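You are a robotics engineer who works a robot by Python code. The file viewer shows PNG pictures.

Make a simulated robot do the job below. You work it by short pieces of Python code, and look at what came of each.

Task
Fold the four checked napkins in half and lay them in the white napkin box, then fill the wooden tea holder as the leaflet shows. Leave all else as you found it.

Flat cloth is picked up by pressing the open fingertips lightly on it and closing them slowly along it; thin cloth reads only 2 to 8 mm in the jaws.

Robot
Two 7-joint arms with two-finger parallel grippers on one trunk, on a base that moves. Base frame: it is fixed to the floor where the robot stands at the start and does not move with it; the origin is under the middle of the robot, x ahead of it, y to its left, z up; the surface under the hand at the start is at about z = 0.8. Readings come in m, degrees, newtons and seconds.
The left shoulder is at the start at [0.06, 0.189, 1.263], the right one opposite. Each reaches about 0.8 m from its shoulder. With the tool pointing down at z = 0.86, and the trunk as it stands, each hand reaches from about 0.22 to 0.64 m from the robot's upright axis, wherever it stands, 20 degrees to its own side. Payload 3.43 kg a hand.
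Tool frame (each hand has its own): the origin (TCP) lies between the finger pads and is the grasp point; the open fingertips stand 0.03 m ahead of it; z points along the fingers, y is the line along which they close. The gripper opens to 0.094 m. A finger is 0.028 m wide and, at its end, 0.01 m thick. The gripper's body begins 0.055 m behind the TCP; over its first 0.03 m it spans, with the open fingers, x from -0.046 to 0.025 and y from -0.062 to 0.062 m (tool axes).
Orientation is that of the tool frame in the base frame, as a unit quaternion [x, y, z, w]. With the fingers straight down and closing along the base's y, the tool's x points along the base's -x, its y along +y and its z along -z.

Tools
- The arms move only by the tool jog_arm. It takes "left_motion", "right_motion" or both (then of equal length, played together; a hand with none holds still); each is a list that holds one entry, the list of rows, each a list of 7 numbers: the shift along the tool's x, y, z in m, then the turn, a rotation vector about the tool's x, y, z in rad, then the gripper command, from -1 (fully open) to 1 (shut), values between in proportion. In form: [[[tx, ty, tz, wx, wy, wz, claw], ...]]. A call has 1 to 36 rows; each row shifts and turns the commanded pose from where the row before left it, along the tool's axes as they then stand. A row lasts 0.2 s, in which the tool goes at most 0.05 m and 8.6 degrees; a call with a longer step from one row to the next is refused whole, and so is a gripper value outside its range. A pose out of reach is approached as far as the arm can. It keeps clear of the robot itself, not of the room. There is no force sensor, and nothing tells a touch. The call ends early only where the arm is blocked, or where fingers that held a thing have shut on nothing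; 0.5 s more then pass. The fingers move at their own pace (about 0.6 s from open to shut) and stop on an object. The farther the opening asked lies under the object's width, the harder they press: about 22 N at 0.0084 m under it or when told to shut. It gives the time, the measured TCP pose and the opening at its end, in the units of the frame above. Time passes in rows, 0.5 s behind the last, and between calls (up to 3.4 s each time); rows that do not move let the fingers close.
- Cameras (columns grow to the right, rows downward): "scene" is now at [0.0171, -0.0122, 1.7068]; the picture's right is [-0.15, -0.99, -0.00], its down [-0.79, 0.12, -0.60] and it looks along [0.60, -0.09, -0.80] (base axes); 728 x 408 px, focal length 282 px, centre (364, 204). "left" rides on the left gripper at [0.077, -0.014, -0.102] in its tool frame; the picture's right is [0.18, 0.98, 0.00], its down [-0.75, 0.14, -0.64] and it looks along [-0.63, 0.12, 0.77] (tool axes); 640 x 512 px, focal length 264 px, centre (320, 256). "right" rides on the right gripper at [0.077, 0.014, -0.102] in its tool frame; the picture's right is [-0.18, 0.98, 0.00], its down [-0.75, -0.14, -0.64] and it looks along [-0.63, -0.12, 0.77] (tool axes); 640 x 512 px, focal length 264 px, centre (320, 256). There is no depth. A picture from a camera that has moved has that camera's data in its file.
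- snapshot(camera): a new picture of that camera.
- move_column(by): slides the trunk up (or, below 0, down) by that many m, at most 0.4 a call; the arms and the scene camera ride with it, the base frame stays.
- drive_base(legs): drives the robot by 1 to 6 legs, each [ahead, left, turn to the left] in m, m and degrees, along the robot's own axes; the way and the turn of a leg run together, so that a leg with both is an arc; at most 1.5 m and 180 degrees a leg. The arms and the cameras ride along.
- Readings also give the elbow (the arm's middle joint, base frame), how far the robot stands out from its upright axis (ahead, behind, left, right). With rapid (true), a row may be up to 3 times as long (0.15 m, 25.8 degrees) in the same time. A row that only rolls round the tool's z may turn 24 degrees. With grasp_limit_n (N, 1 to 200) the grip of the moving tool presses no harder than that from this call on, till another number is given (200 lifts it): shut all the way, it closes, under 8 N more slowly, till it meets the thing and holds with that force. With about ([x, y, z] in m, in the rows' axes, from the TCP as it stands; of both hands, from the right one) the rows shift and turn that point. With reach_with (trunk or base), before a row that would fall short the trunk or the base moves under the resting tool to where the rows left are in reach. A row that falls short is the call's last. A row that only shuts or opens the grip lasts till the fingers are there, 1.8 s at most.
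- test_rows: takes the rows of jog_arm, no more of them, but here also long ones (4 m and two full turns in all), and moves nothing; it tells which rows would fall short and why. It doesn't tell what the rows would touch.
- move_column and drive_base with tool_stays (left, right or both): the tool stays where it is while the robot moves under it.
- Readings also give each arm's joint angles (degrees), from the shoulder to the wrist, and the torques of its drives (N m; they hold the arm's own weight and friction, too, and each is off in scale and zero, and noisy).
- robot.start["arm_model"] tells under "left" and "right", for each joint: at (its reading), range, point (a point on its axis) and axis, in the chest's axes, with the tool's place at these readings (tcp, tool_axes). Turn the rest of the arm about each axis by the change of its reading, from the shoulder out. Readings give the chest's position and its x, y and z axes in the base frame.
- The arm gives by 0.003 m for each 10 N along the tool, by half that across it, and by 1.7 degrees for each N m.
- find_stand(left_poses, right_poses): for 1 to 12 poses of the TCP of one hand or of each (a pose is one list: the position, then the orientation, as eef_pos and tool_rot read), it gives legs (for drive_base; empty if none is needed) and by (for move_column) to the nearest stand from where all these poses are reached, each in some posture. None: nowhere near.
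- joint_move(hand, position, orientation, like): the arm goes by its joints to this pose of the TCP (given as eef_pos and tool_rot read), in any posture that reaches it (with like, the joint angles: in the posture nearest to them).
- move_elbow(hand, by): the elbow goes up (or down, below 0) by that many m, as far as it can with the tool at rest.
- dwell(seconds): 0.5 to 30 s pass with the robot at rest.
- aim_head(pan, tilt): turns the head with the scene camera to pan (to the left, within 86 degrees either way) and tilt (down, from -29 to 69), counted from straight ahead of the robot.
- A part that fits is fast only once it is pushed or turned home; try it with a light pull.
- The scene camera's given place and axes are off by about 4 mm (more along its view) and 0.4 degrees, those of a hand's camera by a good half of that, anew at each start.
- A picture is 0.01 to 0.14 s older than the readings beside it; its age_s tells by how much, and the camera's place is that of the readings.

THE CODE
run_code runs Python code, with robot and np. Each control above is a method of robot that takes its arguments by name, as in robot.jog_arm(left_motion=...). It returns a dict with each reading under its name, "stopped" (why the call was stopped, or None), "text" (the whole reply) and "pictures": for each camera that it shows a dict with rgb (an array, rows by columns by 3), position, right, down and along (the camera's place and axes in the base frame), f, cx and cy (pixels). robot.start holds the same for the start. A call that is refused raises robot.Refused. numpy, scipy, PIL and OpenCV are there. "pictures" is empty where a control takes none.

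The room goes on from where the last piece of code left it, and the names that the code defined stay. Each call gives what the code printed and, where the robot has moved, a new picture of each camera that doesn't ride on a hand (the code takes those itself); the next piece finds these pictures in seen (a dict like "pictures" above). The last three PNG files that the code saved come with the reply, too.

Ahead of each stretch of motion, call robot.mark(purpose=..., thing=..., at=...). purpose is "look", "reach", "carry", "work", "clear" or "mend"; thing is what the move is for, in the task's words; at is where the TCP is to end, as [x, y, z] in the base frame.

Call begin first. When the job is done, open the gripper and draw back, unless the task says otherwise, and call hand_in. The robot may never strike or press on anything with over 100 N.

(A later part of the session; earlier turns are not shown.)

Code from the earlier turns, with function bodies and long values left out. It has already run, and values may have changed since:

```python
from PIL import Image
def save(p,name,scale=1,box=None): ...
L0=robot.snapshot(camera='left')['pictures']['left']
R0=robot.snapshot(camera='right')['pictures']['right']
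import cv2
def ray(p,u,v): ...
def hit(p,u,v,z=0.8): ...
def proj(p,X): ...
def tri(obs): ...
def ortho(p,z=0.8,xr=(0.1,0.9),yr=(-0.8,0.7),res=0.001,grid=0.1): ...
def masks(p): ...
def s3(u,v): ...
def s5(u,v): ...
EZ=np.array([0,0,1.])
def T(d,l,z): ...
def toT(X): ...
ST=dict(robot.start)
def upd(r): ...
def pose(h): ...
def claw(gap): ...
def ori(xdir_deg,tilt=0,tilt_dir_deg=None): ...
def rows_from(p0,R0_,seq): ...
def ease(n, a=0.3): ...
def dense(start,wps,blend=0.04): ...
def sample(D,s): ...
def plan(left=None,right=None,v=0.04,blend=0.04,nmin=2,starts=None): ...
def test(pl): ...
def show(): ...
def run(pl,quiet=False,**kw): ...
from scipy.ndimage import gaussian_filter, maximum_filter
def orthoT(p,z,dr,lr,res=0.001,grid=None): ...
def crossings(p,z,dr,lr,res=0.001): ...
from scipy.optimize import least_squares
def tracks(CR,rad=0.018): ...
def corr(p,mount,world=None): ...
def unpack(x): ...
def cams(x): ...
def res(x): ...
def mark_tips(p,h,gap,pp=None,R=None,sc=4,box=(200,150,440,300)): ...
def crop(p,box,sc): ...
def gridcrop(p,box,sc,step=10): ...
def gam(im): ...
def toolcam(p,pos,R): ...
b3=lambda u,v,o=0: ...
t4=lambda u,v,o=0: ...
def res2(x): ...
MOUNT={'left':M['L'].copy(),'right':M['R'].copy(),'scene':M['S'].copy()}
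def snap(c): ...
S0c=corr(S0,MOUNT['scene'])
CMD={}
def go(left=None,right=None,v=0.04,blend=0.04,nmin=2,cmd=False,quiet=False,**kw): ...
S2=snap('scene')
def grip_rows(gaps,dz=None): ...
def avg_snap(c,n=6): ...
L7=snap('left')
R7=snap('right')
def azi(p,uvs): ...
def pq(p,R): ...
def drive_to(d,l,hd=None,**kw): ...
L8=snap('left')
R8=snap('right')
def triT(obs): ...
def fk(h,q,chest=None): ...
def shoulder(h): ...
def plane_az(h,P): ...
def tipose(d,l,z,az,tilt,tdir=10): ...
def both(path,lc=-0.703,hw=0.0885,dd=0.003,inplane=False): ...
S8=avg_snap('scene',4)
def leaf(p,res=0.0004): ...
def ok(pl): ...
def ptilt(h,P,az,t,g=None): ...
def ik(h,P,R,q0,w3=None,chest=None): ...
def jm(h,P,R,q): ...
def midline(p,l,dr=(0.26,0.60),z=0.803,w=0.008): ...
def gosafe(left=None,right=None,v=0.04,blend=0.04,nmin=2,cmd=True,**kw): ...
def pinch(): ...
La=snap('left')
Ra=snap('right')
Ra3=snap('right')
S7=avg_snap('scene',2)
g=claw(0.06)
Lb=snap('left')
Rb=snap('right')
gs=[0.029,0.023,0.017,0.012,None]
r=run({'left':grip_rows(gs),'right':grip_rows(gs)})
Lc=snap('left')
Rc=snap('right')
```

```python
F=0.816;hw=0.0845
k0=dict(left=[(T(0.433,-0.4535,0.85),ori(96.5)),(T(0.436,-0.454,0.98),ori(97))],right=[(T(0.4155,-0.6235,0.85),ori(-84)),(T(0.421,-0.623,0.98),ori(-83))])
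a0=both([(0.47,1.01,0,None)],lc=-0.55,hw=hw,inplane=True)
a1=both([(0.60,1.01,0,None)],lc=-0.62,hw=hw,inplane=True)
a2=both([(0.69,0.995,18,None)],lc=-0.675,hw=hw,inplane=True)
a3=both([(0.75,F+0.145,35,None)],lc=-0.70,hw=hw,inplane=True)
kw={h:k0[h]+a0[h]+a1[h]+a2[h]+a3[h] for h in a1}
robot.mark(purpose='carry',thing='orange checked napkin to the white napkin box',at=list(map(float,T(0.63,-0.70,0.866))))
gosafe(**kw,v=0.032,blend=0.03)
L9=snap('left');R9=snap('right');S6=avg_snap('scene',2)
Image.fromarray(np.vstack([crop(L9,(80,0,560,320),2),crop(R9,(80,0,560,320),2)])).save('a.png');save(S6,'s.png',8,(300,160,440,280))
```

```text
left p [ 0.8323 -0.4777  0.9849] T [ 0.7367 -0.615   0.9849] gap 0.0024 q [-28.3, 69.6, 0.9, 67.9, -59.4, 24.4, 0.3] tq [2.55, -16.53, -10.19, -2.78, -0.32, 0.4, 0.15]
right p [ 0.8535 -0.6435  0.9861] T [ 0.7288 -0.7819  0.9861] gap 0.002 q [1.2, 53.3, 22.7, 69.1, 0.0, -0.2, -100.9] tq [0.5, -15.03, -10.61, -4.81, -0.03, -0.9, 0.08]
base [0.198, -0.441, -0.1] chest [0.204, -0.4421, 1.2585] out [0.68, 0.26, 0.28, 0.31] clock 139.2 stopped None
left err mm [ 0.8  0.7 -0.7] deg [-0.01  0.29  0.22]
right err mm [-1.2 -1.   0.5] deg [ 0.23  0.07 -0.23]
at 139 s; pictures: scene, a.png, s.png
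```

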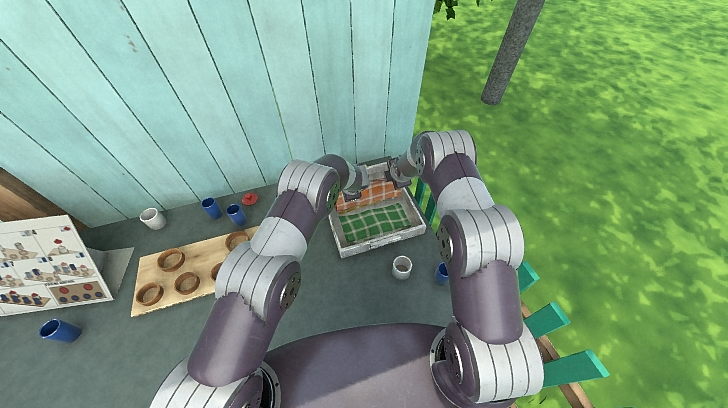

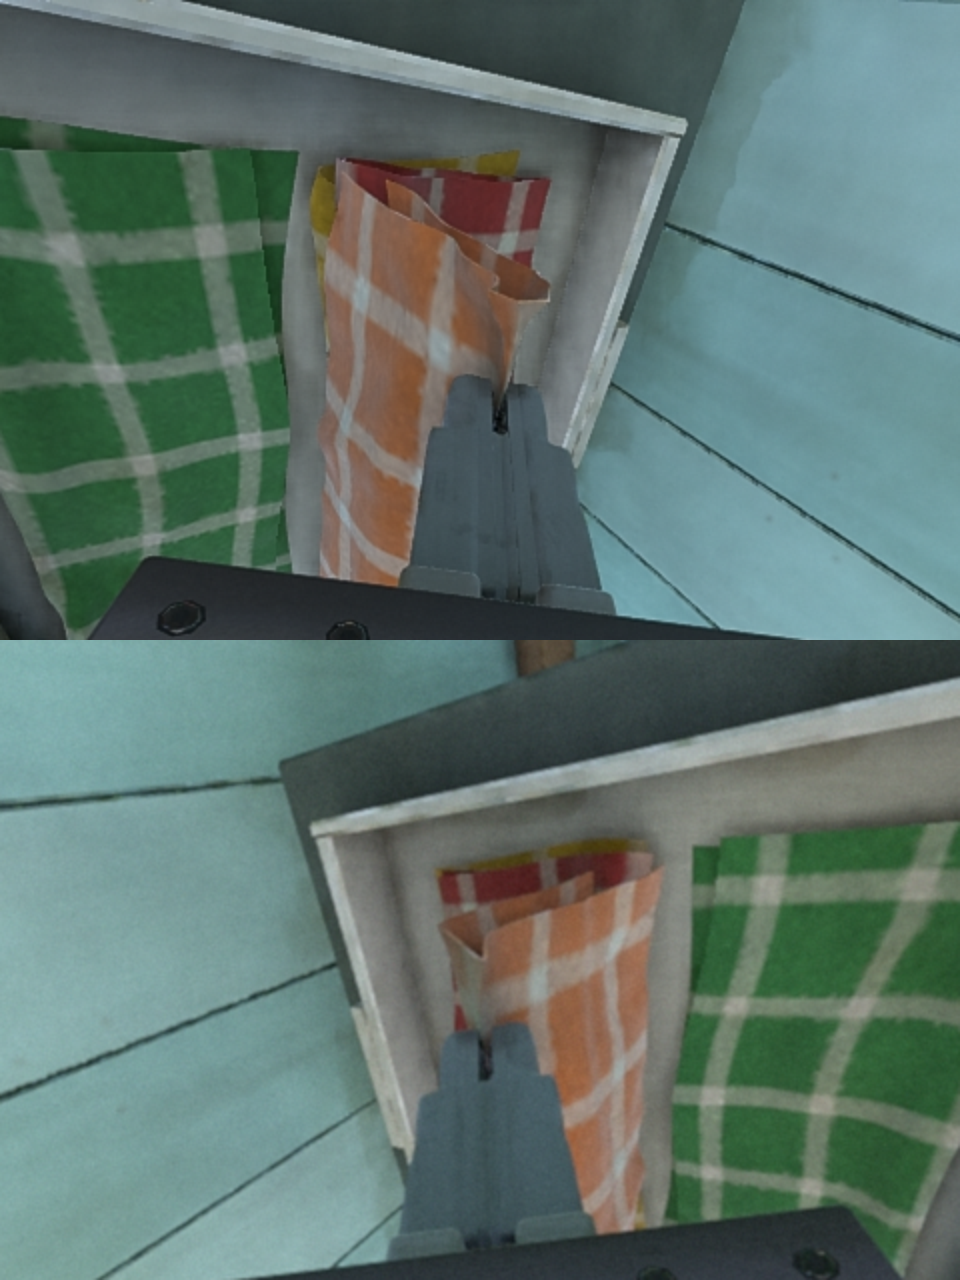

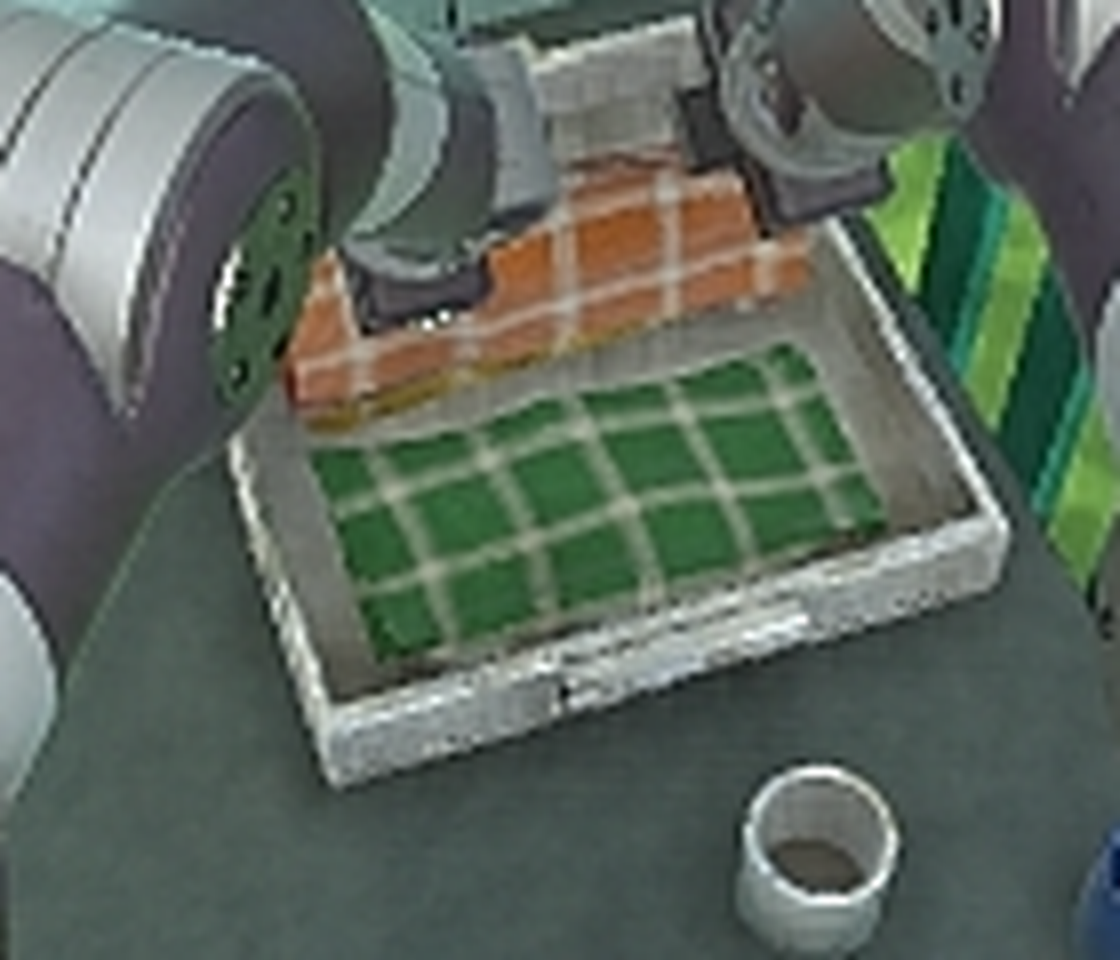

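```python
lay=[(0.775,F+0.110,36,None),(0.733,F+0.082,37,None),(0.688,F+0.052,39,None),(0.644,F+0.026,40,None)]
gosafe(**both(lay,lc=-0.699,hw=hw,inplane=True),v=0.02,blend=0.008)
La2=snap('left');Ra2=snap('right')
Image.fromarray(np.vstack([crop(La2,(80,0,560,320),2),crop(Ra2,(80,0,560,320),2)])).save('a.png')
```

```text
left p [ 0.7252 -0.4953  0.8648] T [ 0.6282 -0.6137  0.8648] gap 0.002 q [-38.4, 65.6, 34.2, 59.0, -104.2, 29.7, 57.3] tq [1.66, -14.71, -8.66, -0.86, 0.03, 0.8, 0.09]
right p [ 0.7467 -0.6603  0.8655] T [ 0.6207 -0.7799  0.8655] gap 0.002 q [3.5, 57.8, 39.3, 76.1, -0.2, -33.1, -103.0] tq [0.55, -13.04, -8.04, -2.33, 0.11, -0.94, 0.08]
base [0.198, -0.441, -0.1] chest [0.2035, -0.4423, 1.2585] out [0.58, 0.26, 0.28, 0.32] clock 142.6 stopped None
left err mm [ 0.3  0.9 -0.2] deg [-0.15  0.06  0.13]
right err mm [-1.4 -1.1  0.5] deg [ 0.27  0.22 -0.33]
at 143 s; pictures: scene, a.png
```

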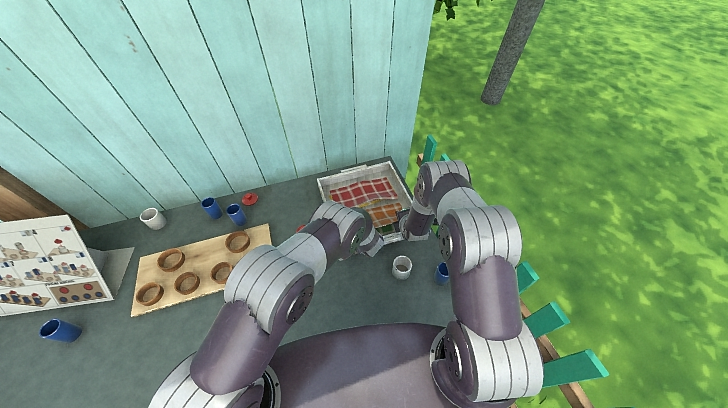

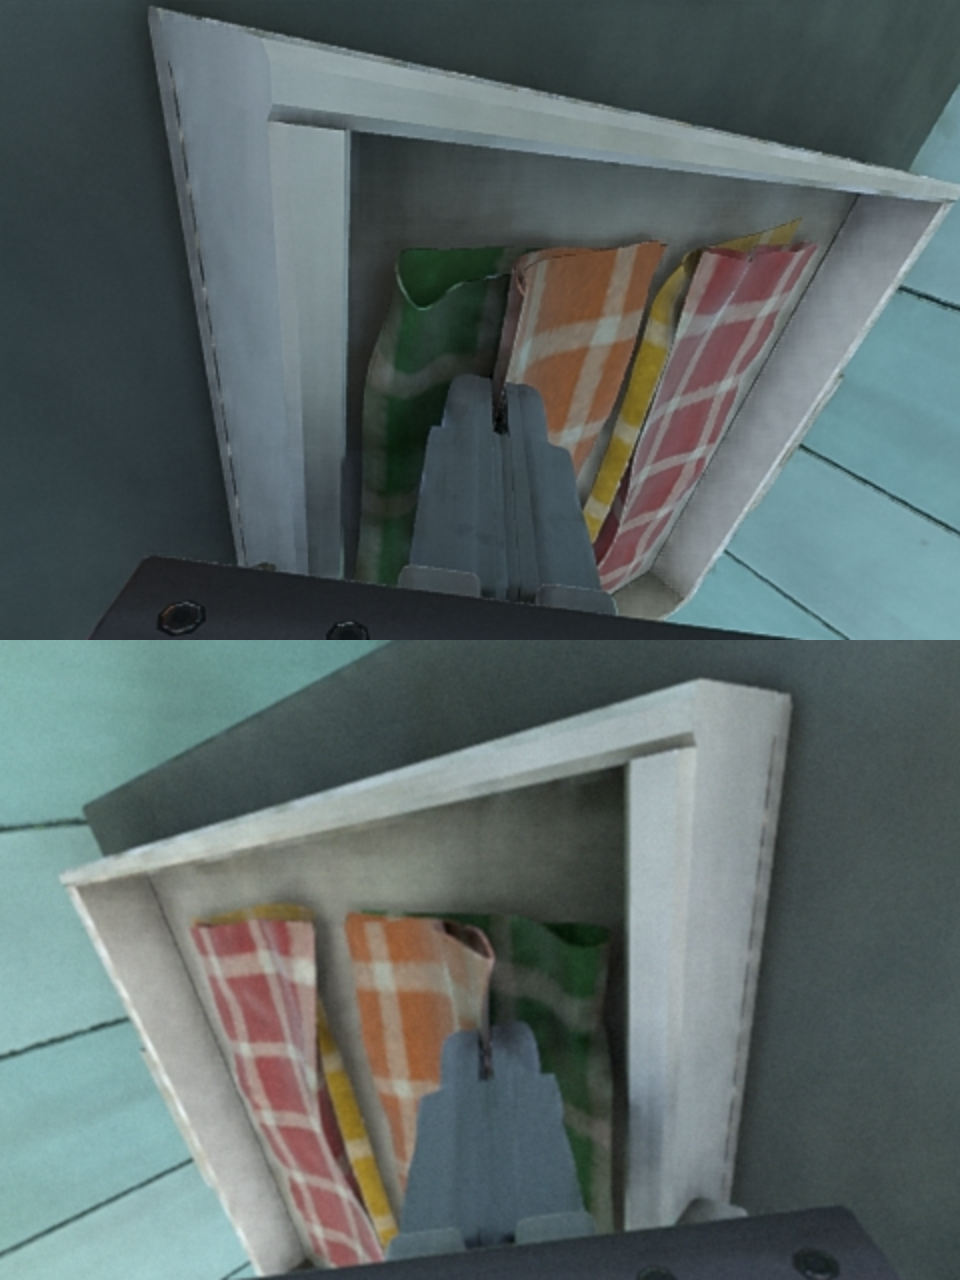

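```python
robot.mark(purpose='clear',thing='orange checked napkin',at=list(map(float,T(0.57,-0.70,0.97))))
run({'left':grip_rows([0.018]),'right':grip_rows([0.018])},quiet=True)
g=claw(0.018)
path=[(0.616,F+0.060,40,g),(0.595,F+0.105,25,claw(0.035)),(0.582,F+0.12,12,claw(0.05)),(0.57,F+0.125,0,claw(0.06))]
gosafe(**both(path,lc=-0.700,hw=hw,inplane=True),v=0.03,blend=0.012)
La4=snap('left');Ra4=snap('right')
Image.fromarray(np.hstack([orthoT(p,0.82,(0.56,0.96),(-0.88,-0.52),res=0.0006,grid=0.05) for p in(La4,Ra4)])).save('box4.png')
Image.fromarray(np.hstack([La4['rgb'],Ra4['rgb']])).save('b.png')
```

```text
left p [ 0.6715 -0.5057  0.9703] T [ 0.5735 -0.6146  0.9703] gap 0.0581 q [-31.7, 63.6, -3.8, 85.5, -0.1, 34.6, -48.3] tq [1.4, -15.64, -9.2, -2.17, 0.04, 0.12, 0.16]
right p [ 0.693  -0.6748  0.972 ] T [ 0.5653 -0.7849  0.972 ] gap 0.0612 q [5.8, 44.5, 23.6, 83.0, 0.4, 28.8, -106.0] tq [-0.3, -13.14, -8.89, -3.11, -0.05, -0.23, 0.02]
base [0.198, -0.441, -0.1] chest [0.2035, -0.4423, 1.2585] out [0.54, 0.26, 0.28, 0.34] clock 146.1 stopped None
left err mm [ 0.3  0.9 -0.7] deg [ 0.09 -0.07 -0.02]
right err mm [-1.6 -0.7  1. ] deg [ 0.32  0.03 -0.18]
at 146 s; pictures: scene, box4.png, b.png
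```

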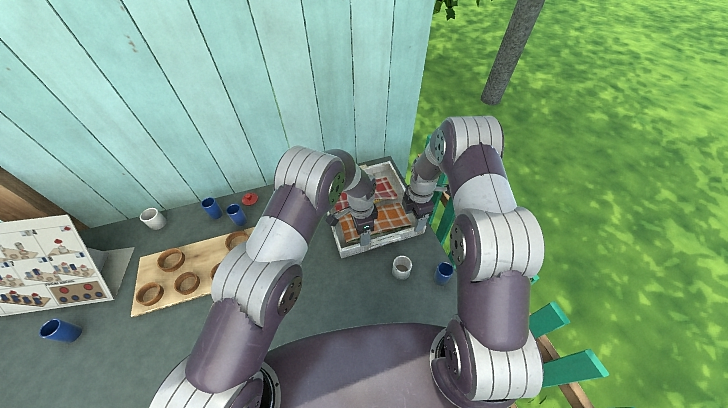

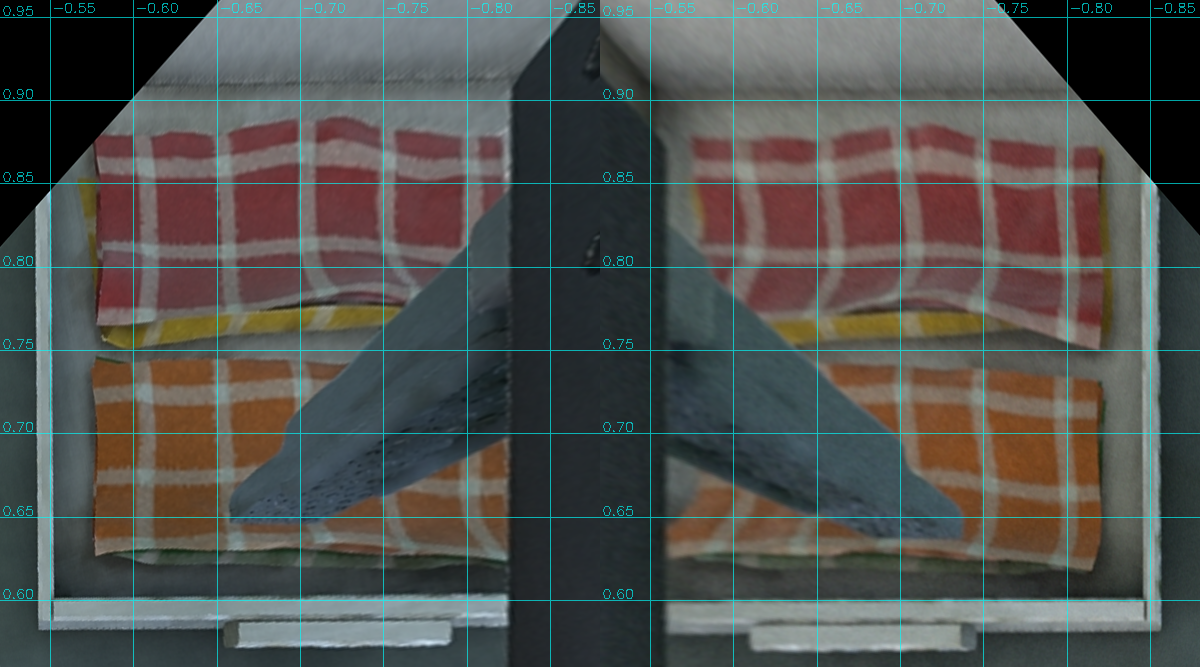

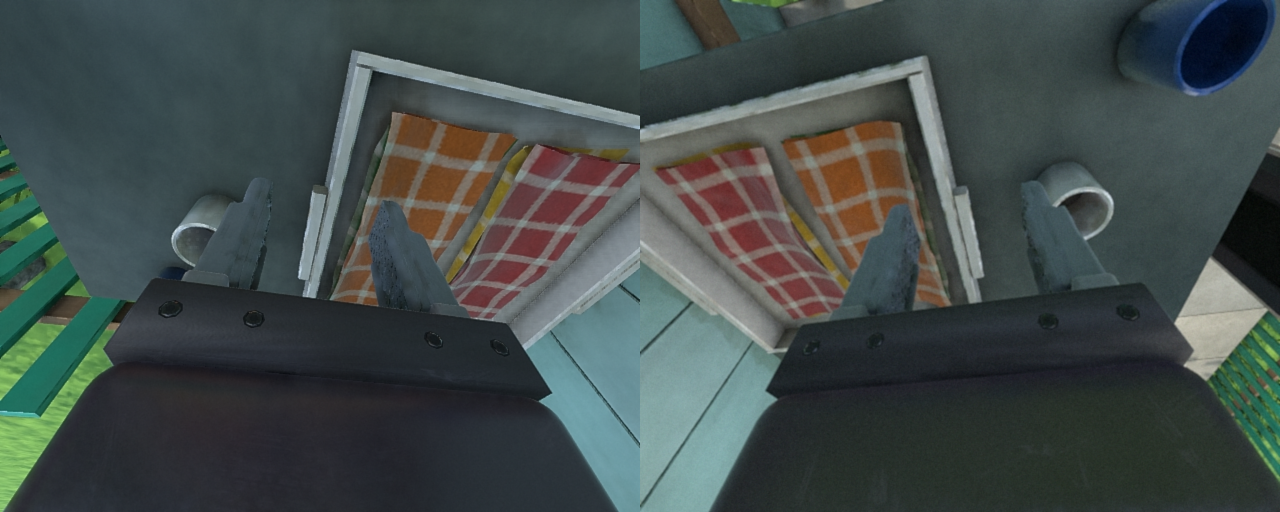

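```python
from scipy.ndimage import map_coordinates
def circ(c,r,z,n=48,a0=0,a1=2*np.pi):
    a=np.linspace(a0,a1,n,endpoint=False);C=T(c[0],c[1],z)
    return C+r*np.stack([np.cos(a),np.sin(a),0*a],1)
def cup_curves(p,c,ro,ri,z0,z1,inner=True,base=True,sides=True):
    """list of polylines in 3D for a standing tube"""
    C=T(c[0],c[1],0);v=np.array(p['position'])-C;a=np.arctan2(v[1],v[0]);D=np.hypot(v[0],v[1]);out=[circ(c,ro,z1,49,0,2*np.pi*49/48)]
    if inner: out.append(circ(c,ri,z1,49,0,2*np.pi*49/48))
    if D>ro*1.2:
        b=np.arccos(ro/D)
        if base: out.append(circ(c,ro,z0,20,a-b*.9,a+b*.9))
        if sides:
            for s in(-1,1):
                q=C+ro*np.array([np.cos(a+s*b),np.sin(a+s*b),0]);out.append(q+np.outer(np.linspace(z0+.002,z1-.002,12),EZ))
    return out
def draw(p,curves,sc=5,pad=18,g=True,box=None):
    uv=[proj(p,c_) for c_ in curves];A=np.vstack(uv)
    box=box or (int(A[:,0].min()-pad),int(A[:,1].min()-pad),int(A[:,0].max()+pad),int(A[:,1].max()+pad))
    if sc is None: sc=max(1,int(420/max(box[2]-box[0],box[3]-box[1])))
    im=crop(p,box,sc);im=np.ascontiguousarray(gam(im) if g else im)
    for q in uv:
        for u,v in q: cv2.circle(im,(int((u-box[0])*sc),int((v-box[1])*sc)),1,(255,255,0),-1)
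    return im
def tile(ims,W=1500):
    rows=[];cur=[];w=0
    for im in ims:
        if cur and w+im.shape[1]>W: rows.append(cur);cur=[];w=0
        cur.append(im);w+=im.shape[1]+4
    rows.append(cur);H=sum(max(i.shape[0] for i in r)+4 for r in rows);Wm=max(sum(i.shape[1]+4 for i in r) for r in rows)
    o=np.zeros((H,Wm,3),np.uint8);y=0
    for r in rows:
        x=0
        for i in r: o[y:y+i.shape[0],x:x+i.shape[1]]=i;x+=i.shape[1]+4
        y+=max(i.shape[0] for i in r)+4
    return Image.fromarray(o)
def edgefit(pics,model,x0,prior=None,ranges=(5,3,2,1.5,1.5),mask=None):
    """model(x,i)->curves for picture i"""
    x=np.array(x0,float);imgs=[gaussian_filter(np.sqrt(p['rgb'].astype(float)),(0.6,0.6,0)) for p in pics]
    for rg in ranges:
        obs=[]
        for i,p in enumerate(pics):
            uvs=[proj(p,c_) for c_ in model(x,i)];N=[]
            for q in uvs:
                t=np.gradient(q,axis=0);t/=np.linalg.norm(t,axis=1,keepdims=True)+1e-9;N.append(np.stack([-t[:,1],t[:,0]],1))
            q=np.vstack(uvs);N=np.vstack(N);s=np.arange(-rg-.5,rg+.51,.25)
            P=q[:,None]+s[None,:,None]*N[:,None]
            V=np.stack([map_coordinates(imgs[i][...,k],[P[...,1]-.5,P[...,0]-.5],order=1,mode='nearest') for k in range(3)],-1)
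            G=np.linalg.norm(V[:,4:]-V[:,:-4],axis=2);ss=s[2:-2];Gw=G*np.exp(-.5*(ss/(rg*1.2))**2)
            j=Gw.argmax(1);w=np.clip(G[np.arange(len(j)),j]/1.2,0,1)
            w*=(q[:,0]>2)&(q[:,0]<p['rgb'].shape[1]-2)&(q[:,1]>2)&(q[:,1]<p['rgb'].shape[0]-2)
            if mask: w*=mask(i,q)
            obs.append((q+ss[j][:,None]*N,N,w))
        def f(x):
            r=[(((proj(p,np.vstack(model(x,i)))-obs[i][0])*obs[i][1]).sum(1)*obs[i][2]) for i,p in enumerate(pics)]
            if prior: r.append(prior(x))
            return np.concatenate(r)
        s=least_squares(f,x,x_scale=0.001,loss='soft_l1',f_scale=0.4);x=s.x
    return x,np.sqrt(np.mean(s.fun**2))
L0c=corr(L0,MOUNT['left']);R0c=corr(R0,MOUNT['right'])
pics=[La,Ra]
m=lambda x,i:cup_curves(pics[i],x[3+2*i:5+2*i],x[0],x[1],0.800,x[2])
x,e=edgefit(pics,m,[0.03,0.026,0.865,0.474,-0.72,0.468,-0.718]);print('jar',x,e);JA=x
ims=[draw(p,m(x,i),sc=None) for i,p in enumerate(pics)]
pics=[Ra3,Ra4,La]
print(triT([(Ra3,590,45),(La,66,312)]))
m=lambda x,i:cup_curves(pics[i],x[3+2*i:5+2*i],x[0],x[1],0.800,x[2])
c0=toT(hit(Ra3,588,42,0.88))[:2];c1=toT(hit(La,66,312,0.88))[:2];print(c0,c1)
x,e=edgefit(pics,m,[0.025,0.022,0.88,*c0,*c0,*c1],ranges=(8,5,3,2,1.5));print('tumbler4',x,e);TU4=x
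ims+=[draw(p,m(x,i),sc=None) for i,p in enumerate(pics)]
tile(ims).save('a.png')
```

```text
jar [ 0.0294  0.0281  0.8635  0.4694 -0.7241  0.4673 -0.7138] 0.8169576552770659
(array([ 0.412 , -0.8317,  0.884 ]), [[-0.1, -0.0], [-0.1, 0.0]])
[ 0.4105 -0.8327] [ 0.407  -0.8378]
tumbler4 [ 0.0208  0.0207  0.8817  0.4083 -0.8307  0.4082 -0.8306  0.4089 -0.8365] 0.3327343947752552
at 146 s; pictures: a.png
```

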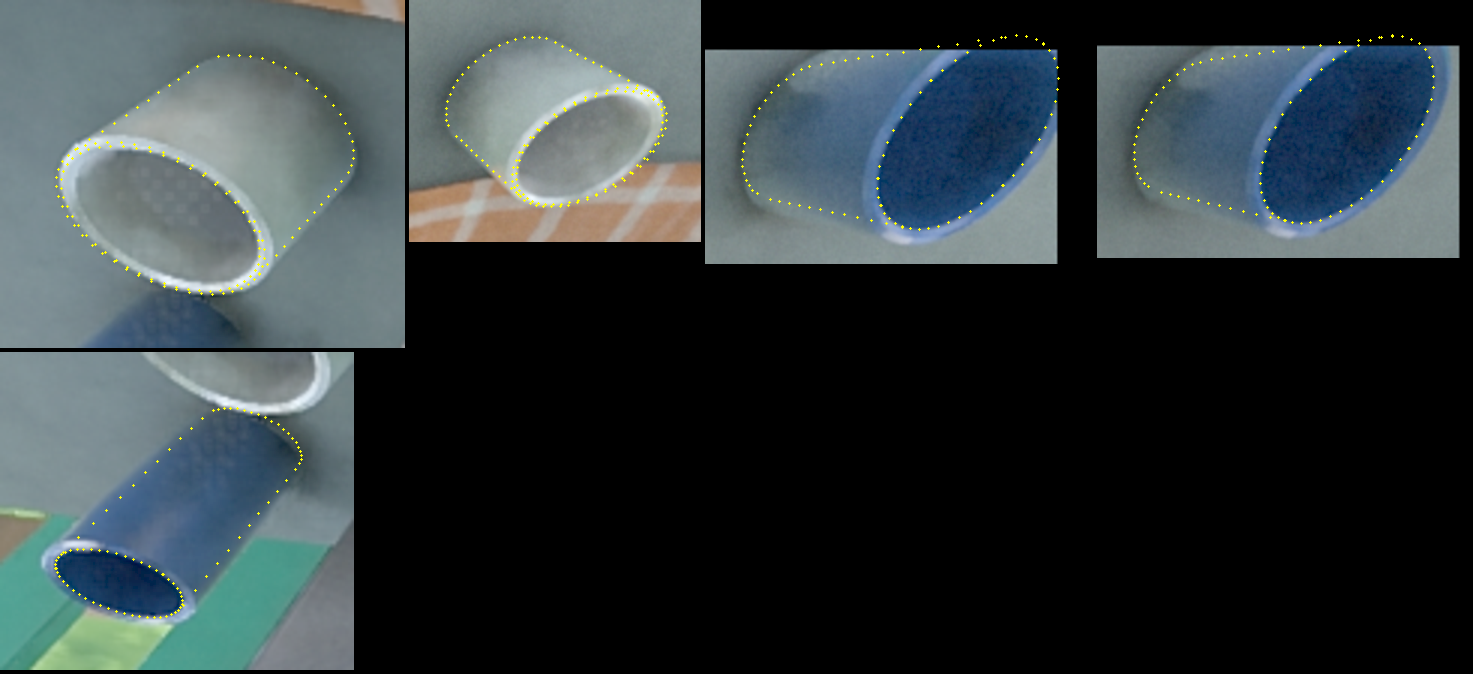

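```python
pics=[La,Ra]
m=lambda x,i:cup_curves(pics[i],x[2+2*i:4+2*i],x[0],x[0]-0.004,0.800,x[1])
x,e=edgefit(pics,m,[0.0305,0.866,0.470,-0.722,0.467,-0.714],ranges=(2,1.5,1.2,1,1));print('jar',x,e);JA=x
ims=[draw(p,m(x,i),sc=None) for i,p in enumerate(pics)]
pics=[Ra3,La]
m=lambda x,i:cup_curves(pics[i],x[2+2*i:4+2*i],x[0],x[0]-0.003,0.800,x[1])
x,e=edgefit(pics,m,[0.0238,0.8817,0.4083,-0.8307,0.4089,-0.8365],ranges=(2,1.5,1.2,1,1));print('tumbler4',x,e);TU4=x
ims+=[draw(p,m(x,i),sc=None) for i,p in enumerate(pics)]
tile(ims).save('a.png')
Image.fromarray(np.vstack([orthoT(p,0.835,(0.58,0.86),(-0.36,0.16),res=0.0005,grid=0.05) for p in(L7,R7)])).save('b.png')
Image.fromarray(np.vstack([orthoT(p,0.835,(0.55,1.05),(-0.52,0.2),res=0.0006,grid=0.05) for p in(S0c,S7)])).save('c.png')
```

```text
jar [ 0.0306  0.8611  0.4691 -0.7251  0.4659 -0.7121] 0.5355281547470544
tumbler4 [ 0.024   0.8808  0.4077 -0.8304  0.4078 -0.8378] 0.45781211649122294
at 146 s; pictures: a.png, b.png, c.png
```

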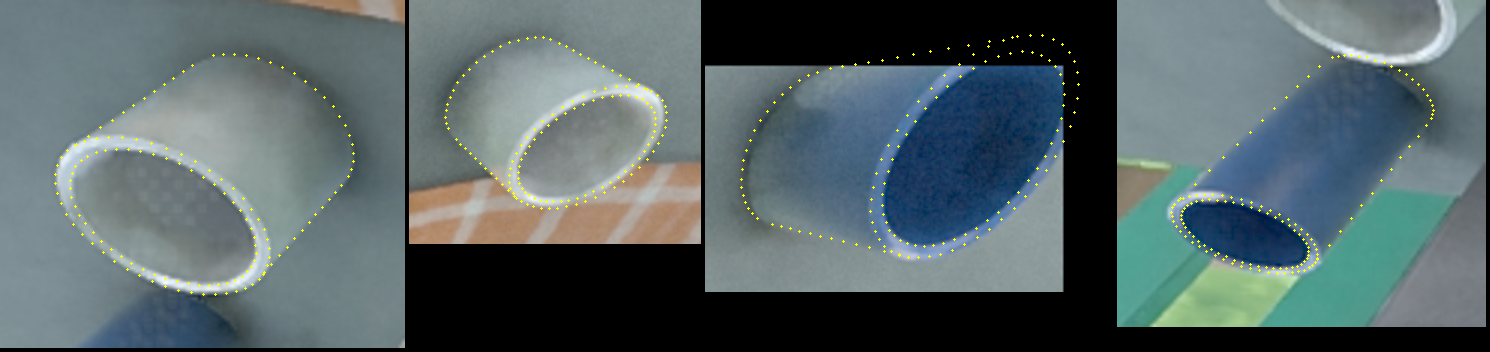

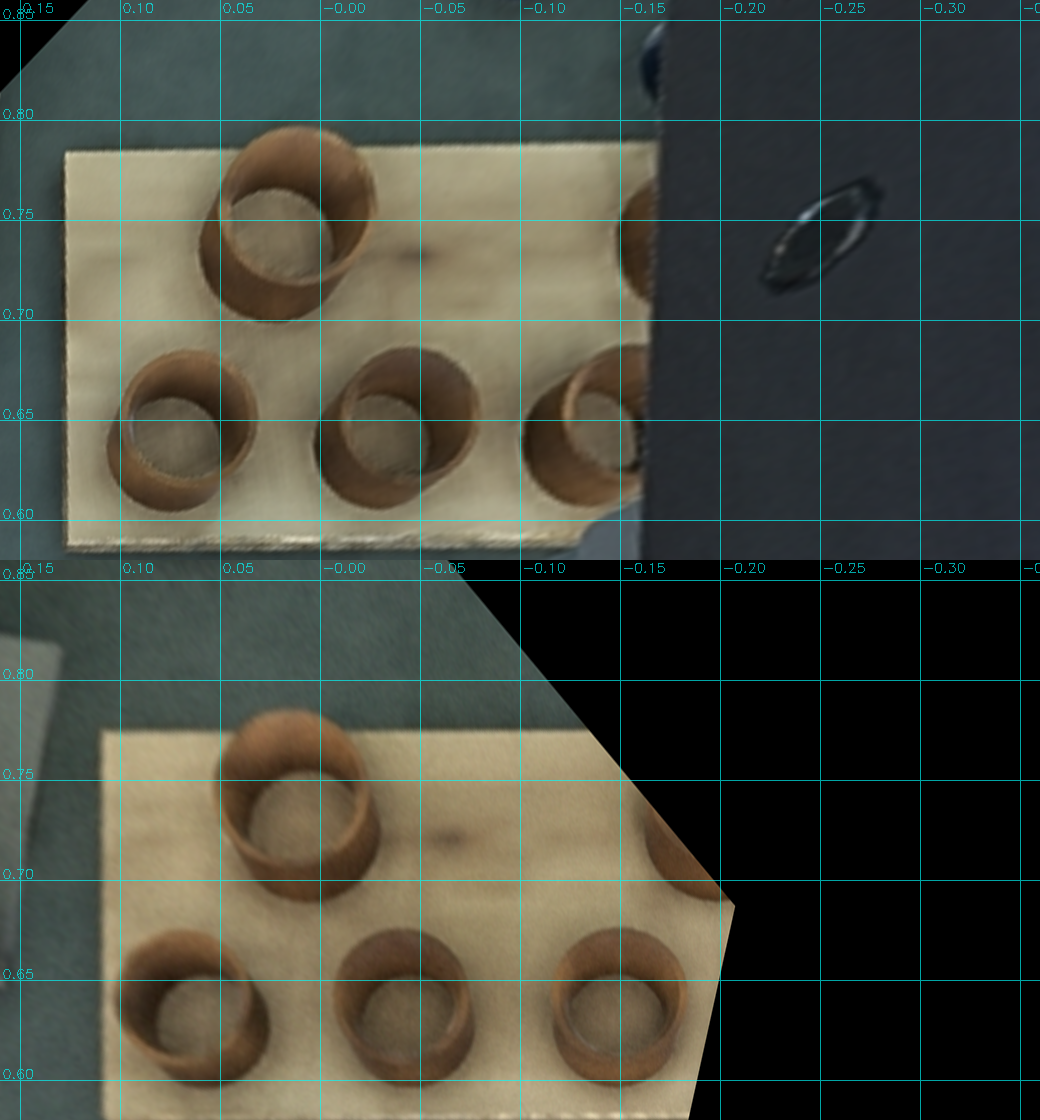

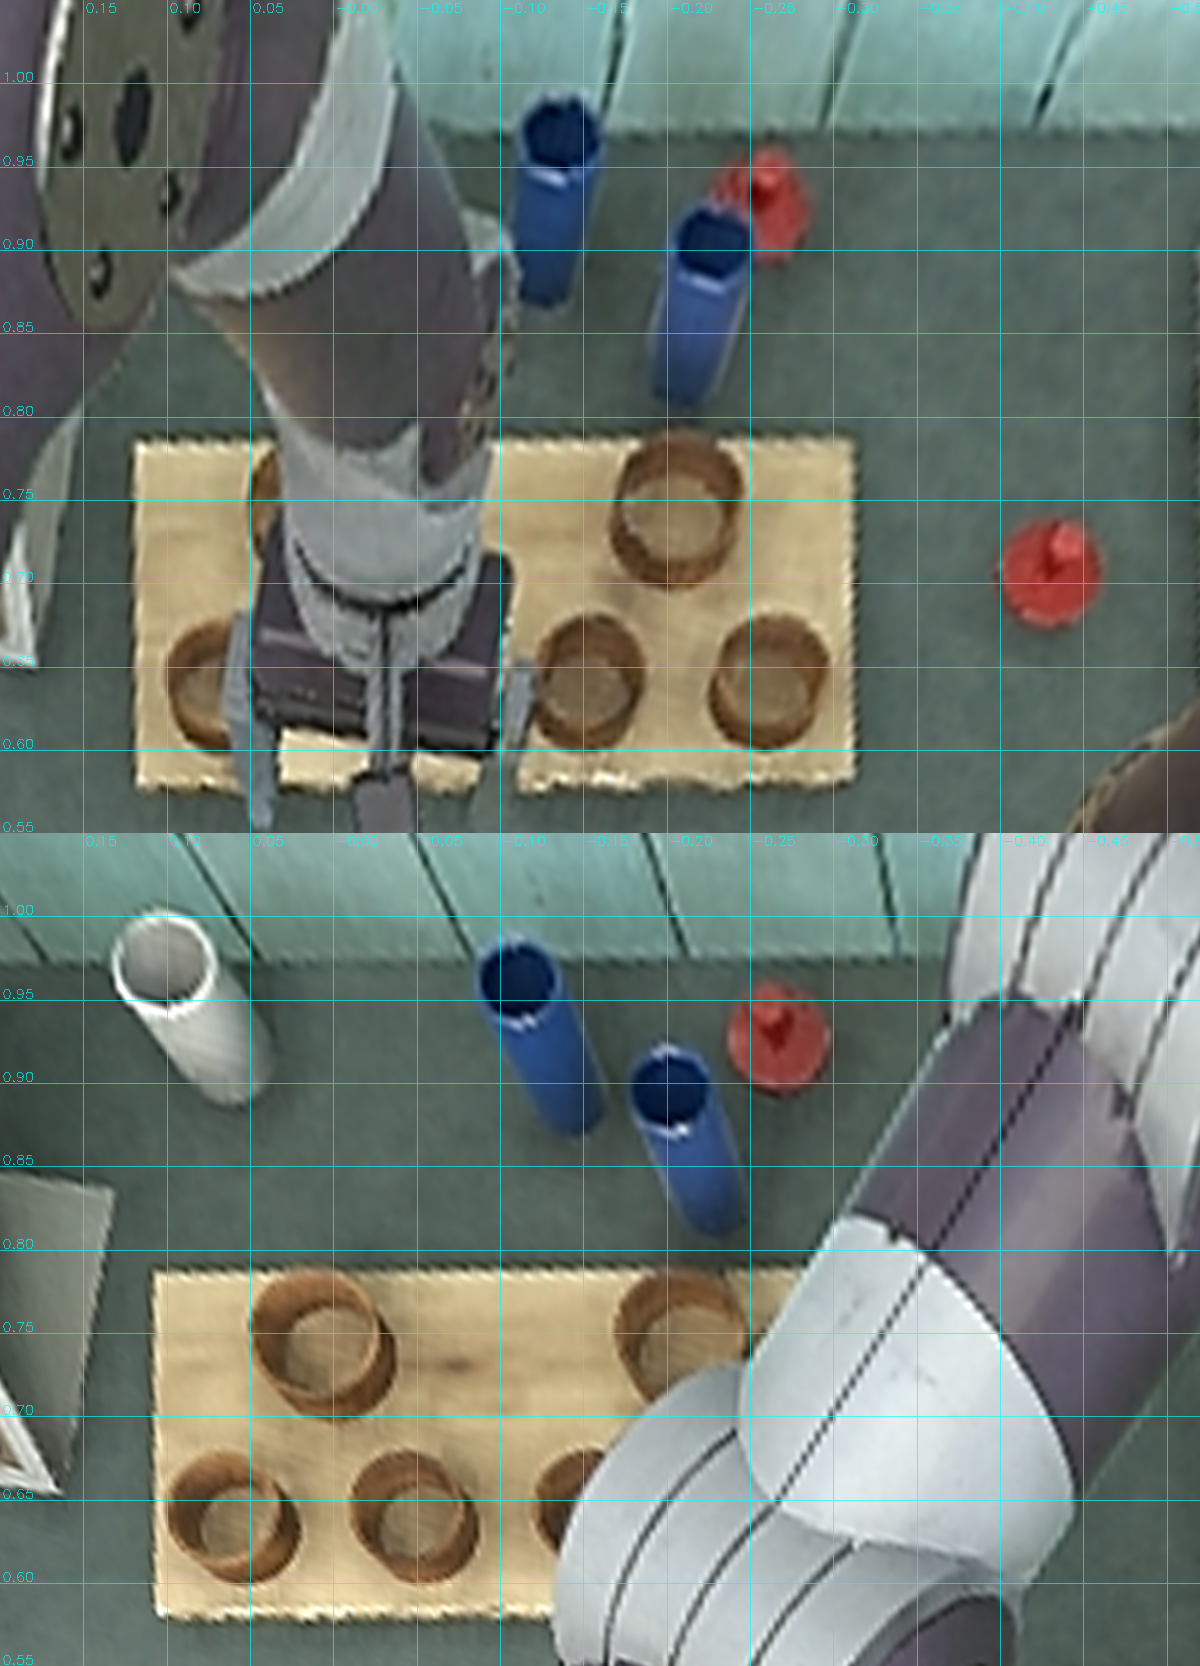

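```python
JR,JH,UR,UH=0.0305,0.862,0.024,0.881
ims=[]
def fitcup(p,c0,r,h,wall,z0=0.8,ranges=(3,2,1.5,1,1),**k):
    m=lambda x,i:cup_curves(p,x,r,r-wall,z0,h,**k)
    x,e=edgefit([p],m,c0,ranges=ranges);ims.append(draw(p,m(x,0),sc=None,pad=8));return x
for nm,c0,r,h in[('jarB',(0.942,0.075),JR,JH),('tum2',(0.922,-0.13),UR,UH),('tum3',(0.858,-0.22),UR,UH),('tum1',(0.585,0.29),UR,UH)]:
    print(nm,[fitcup(p,c0,r,h,0.003,inner=False).round(4) for p in((S2,S7) if nm!='tum1' else (S8,S7))])
print('tum2 L7',fitcup(L7,(0.925,-0.135),UR,UH,0.003,ranges=(6,4,2,1.5,1)),'jarB R7',fitcup(R7,(0.935,0.075),JR,JH,0.004,ranges=(6,4,2,1.5,1)))
tile([cv2.resize(i,None,fx=0.7,fy=0.7,interpolation=cv2.INTER_AREA) for i in ims]).save('a.png')
print('wall',toT(hit(L8,1113/2,399/2,0.8)),toT(hit(R8,228/2,447/2,0.8)),toT(hit(R8,317/2,555/2,0.8)))
tile([gam(crop(L7,(510,320,550,360),8)),gam(crop(R8,(190,290,250,330),8)),gam(crop(L8,(570,0,640,90),5)),gam(crop(L0,(70,260,120,305),8)),crop(S6,(290,220,320,245),14),crop(S7,(235,185,265,210),14)]).save('b.png')
```

```text
jarB [array([0.9501, 0.083 ]), array([0.9482, 0.0851])]
tum2 [array([ 0.921 , -0.1307]), array([ 0.9198, -0.1295])]
tum3 [array([ 0.8576, -0.2189]), array([ 0.8565, -0.2173])]
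tum1 [array([0.5971, 0.284 ]), array([0.5972, 0.286 ])]
tum2 L7 [ 0.9289 -0.1321] jarB R7 [0.9438 0.0866]
wall [ 1.0182 -0.4425  0.8   ] [ 1.0076 -0.4887  0.8   ] [ 1.0098 -0.367   0.8   ]
at 146 s; pictures: a.png, b.png
```

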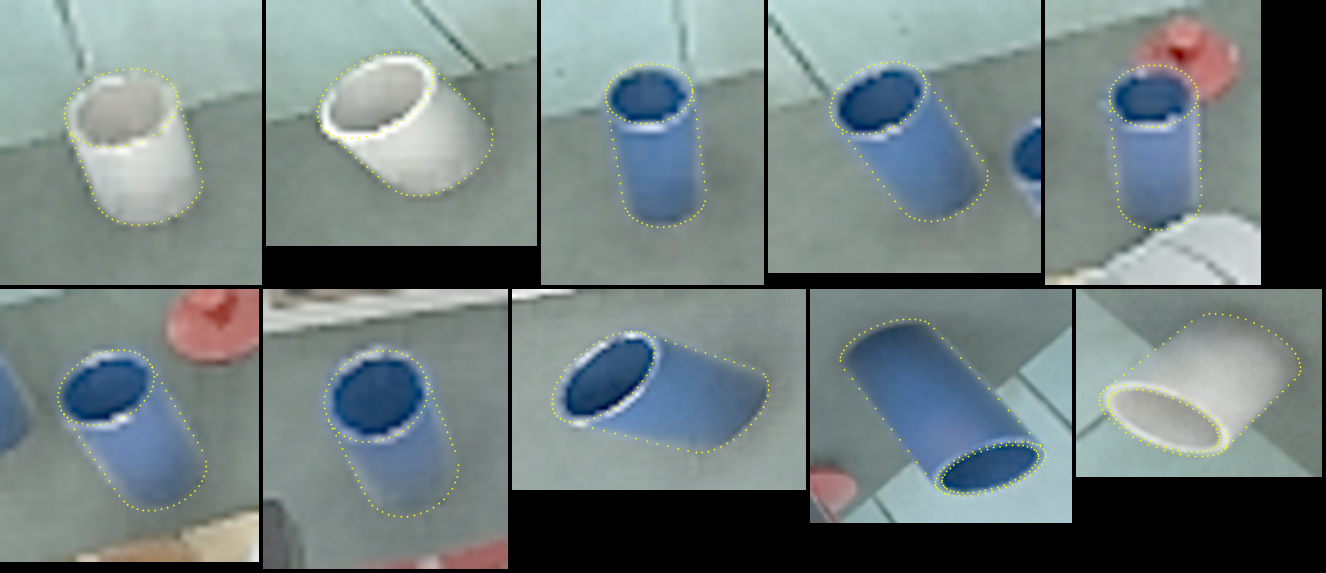

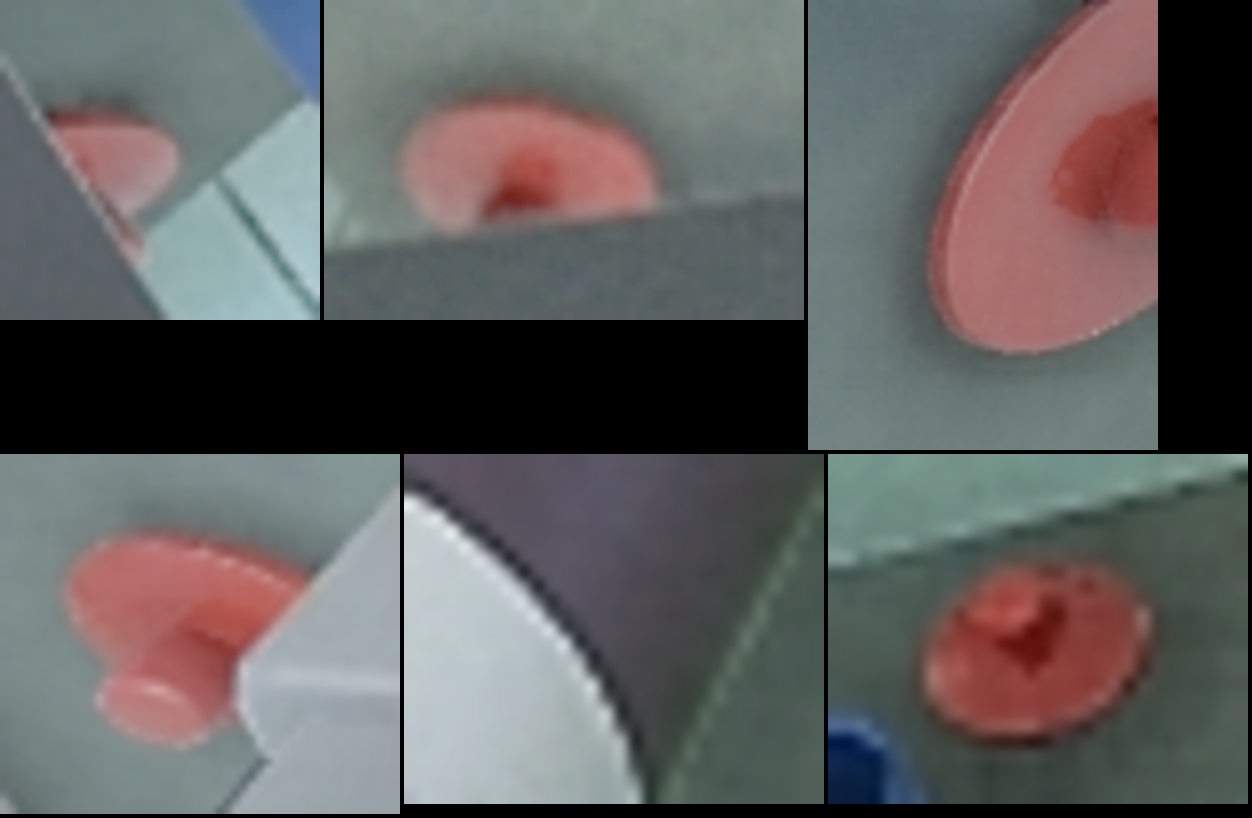

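```python
robot.mark(purpose='reach',thing='white jar',at=list(map(float,T(0.466,-0.713,0.862))))
gosafe(left=[(T(0.62,-0.36,0.99),ori(180),claw(0.085))],right=[(T(0.475,-0.72,0.955),ori(-160),claw(0.08)),(T(0.466,-0.713,0.925),ori(-170),claw(0.085))],cmd=False,blend=0.02)
Lh=snap('left');Rh=snap('right')
ims=[];x=fitcup(Rh,(0.466,-0.713),JR,JH,0.004,ranges=(8,5,3,2,1.5,1));print(x)
tile(ims).save('a.png')
Image.fromarray(np.hstack([Lh['rgb'],Rh['rgb']])).save('b.png')
```

```text
left p [ 0.6729 -0.2467  0.9896] T [ 0.6198 -0.3598  0.9896] gap 0.0833 q [1.0, 49.6, 3.8, 102.8, 0.7, 23.8, -1.5] tq [1.67, -13.76, -8.47, -1.47, 0.1, 0.1, 0.12]
right p [ 0.5832 -0.6217  0.9241] T [ 0.4664 -0.7135  0.9241] gap 0.085 q [-1.8, 38.5, 34.8, 101.2, -3.8, 5.4, -4.6] tq [0.02, -10.77, -7.51, -1.23, 0.09, -0.14, 0.1]
base [0.198, -0.441, -0.1] chest [0.2036, -0.4412, 1.2594] out [0.52, 0.26, 0.26, 0.26] clock 150.0 stopped None
left err mm [-0.2  0.2 -0.4] deg [-0.34  0.11  0.11]
right err mm [ 0.5 -0.5 -0.9] deg [-0.35  0.08  0.1 ]
[ 0.4685 -0.7164]
at 150 s; pictures: scene, a.png, b.png
```

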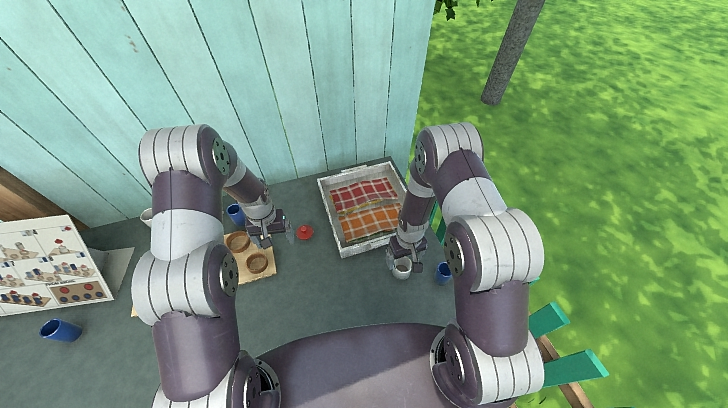

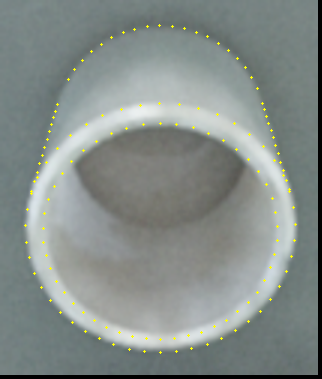

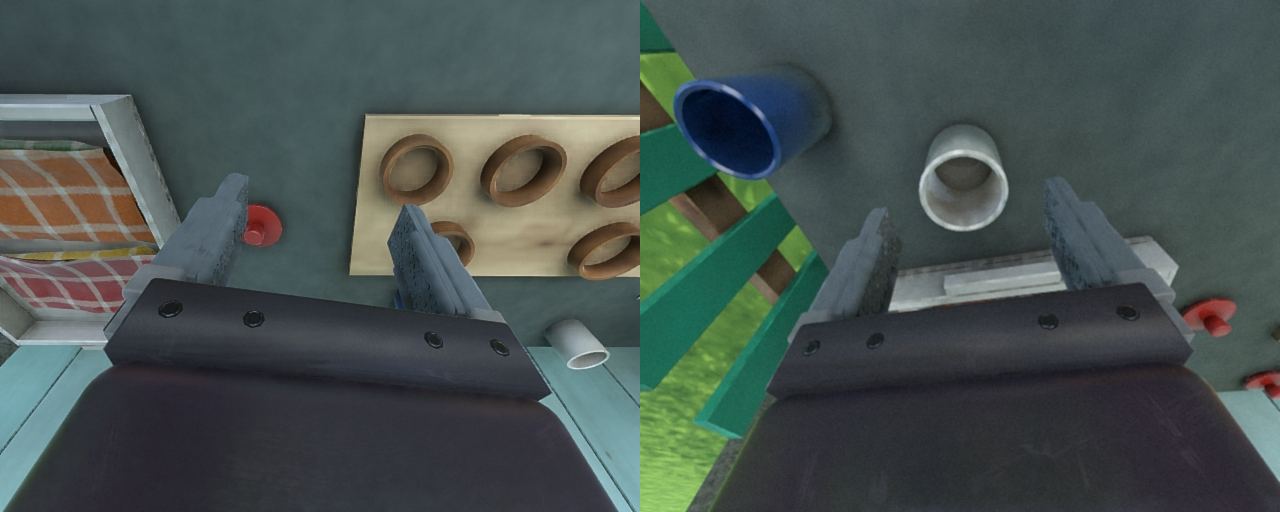

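```python
gosafe(right=[(T(0.4685,-0.7164,0.895),ori(-170)),(T(0.4685,-0.7164,0.864),ori(-170))],v=0.02,blend=0.01)
Rg0=snap('right')
run({'right':grip_rows([None])},grasp_limit_n=15)
Rg1=snap('right')
robot.mark(purpose='carry',thing='white jar',at=list(map(float,T(0.755,-0.208,0.872))))
if 0.055<ST['right_finger_gap']<0.066:
    gosafe(right=[(T(0.4685,-0.7164,0.90),ori(-170)),(T(0.53,-0.62,0.975),ori(-175))],v=0.03,blend=0.03)
Rg2=snap('right')
tile([crop(p,(200,100,460,320),2) for p in(Rg0,Rg1,Rg2)],W=1600).save('a.png')
```

```text
left p [ 0.6732 -0.2467  0.9898] T [ 0.6201 -0.3599  0.9898] gap 0.0833 q [1.0, 49.6, 3.8, 102.8, 0.7, 23.8, -1.6] tq [1.26, -12.94, -8.13, -1.37, 0.13, 0.18, 0.16]
right p [ 0.586  -0.6252  0.8635] T [ 0.4685 -0.7175  0.8635] gap 0.085 q [-1.2, 48.1, 39.3, 90.3, -9.0, 2.4, 0.0] tq [0.27, -11.92, -6.58, -0.55, -0.09, -0.21, 0.12]
base [0.198, -0.441, -0.1] chest [0.2036, -0.4412, 1.2594] out [0.52, 0.26, 0.26, 0.26] clock 151.3 stopped None
right err mm [ 0.2 -1.  -0.5] deg [-0.36  0.2   0.1 ]
left p [ 0.6733 -0.2467  0.9897] T [ 0.6202 -0.3599  0.9897] gap 0.0833 q [1.0, 49.6, 3.8, 102.8, 0.7, 23.8, -1.6] tq [1.51, -13.87, -8.64, -1.65, 0.13, 0.12, 0.14]
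right p [ 0.586  -0.6249  0.8633] T [ 0.4686 -0.7172  0.8633] gap 0.0602 q [-1.2, 48.0, 39.5, 90.3, -8.9, 2.2, 0.0] tq [0.11, -11.38, -6.92, -0.79, 0.08, -0.24, 0.03]
base [0.198, -0.441, -0.1] chest [0.2037, -0.4413, 1.2594] out [0.52, 0.26, 0.26, 0.26] clock 152.9 stopped None
left p [ 0.6734 -0.2465  0.9896] T [ 0.6204 -0.3597  0.9896] gap 0.0833 q [1.0, 49.6, 3.8, 102.8, 0.7, 23.8, -1.6] tq [1.07, -14.05, -8.4, -1.38, 0.12, 0.1, 0.17]
right p [ 0.6296 -0.5176  0.9742] T [ 0.5302 -0.6191  0.9742] gap 0.0598 q [-17.1, 37.2, 28.2, 93.7, -0.3, 20.9, 12.5] tq [0.17, -11.9, -8.34, -2.94, -0.1, -0.26, 0.16]
base [0.198, -0.441, -0.1] chest [0.2038, -0.4409, 1.2594] out [0.52, 0.26, 0.26, 0.27] clock 155.0 stopped None
right err mm [-0.   0.9 -0.8] deg [-0.12  0.11 -0.07]
at 155 s; pictures: scene, a.png
```

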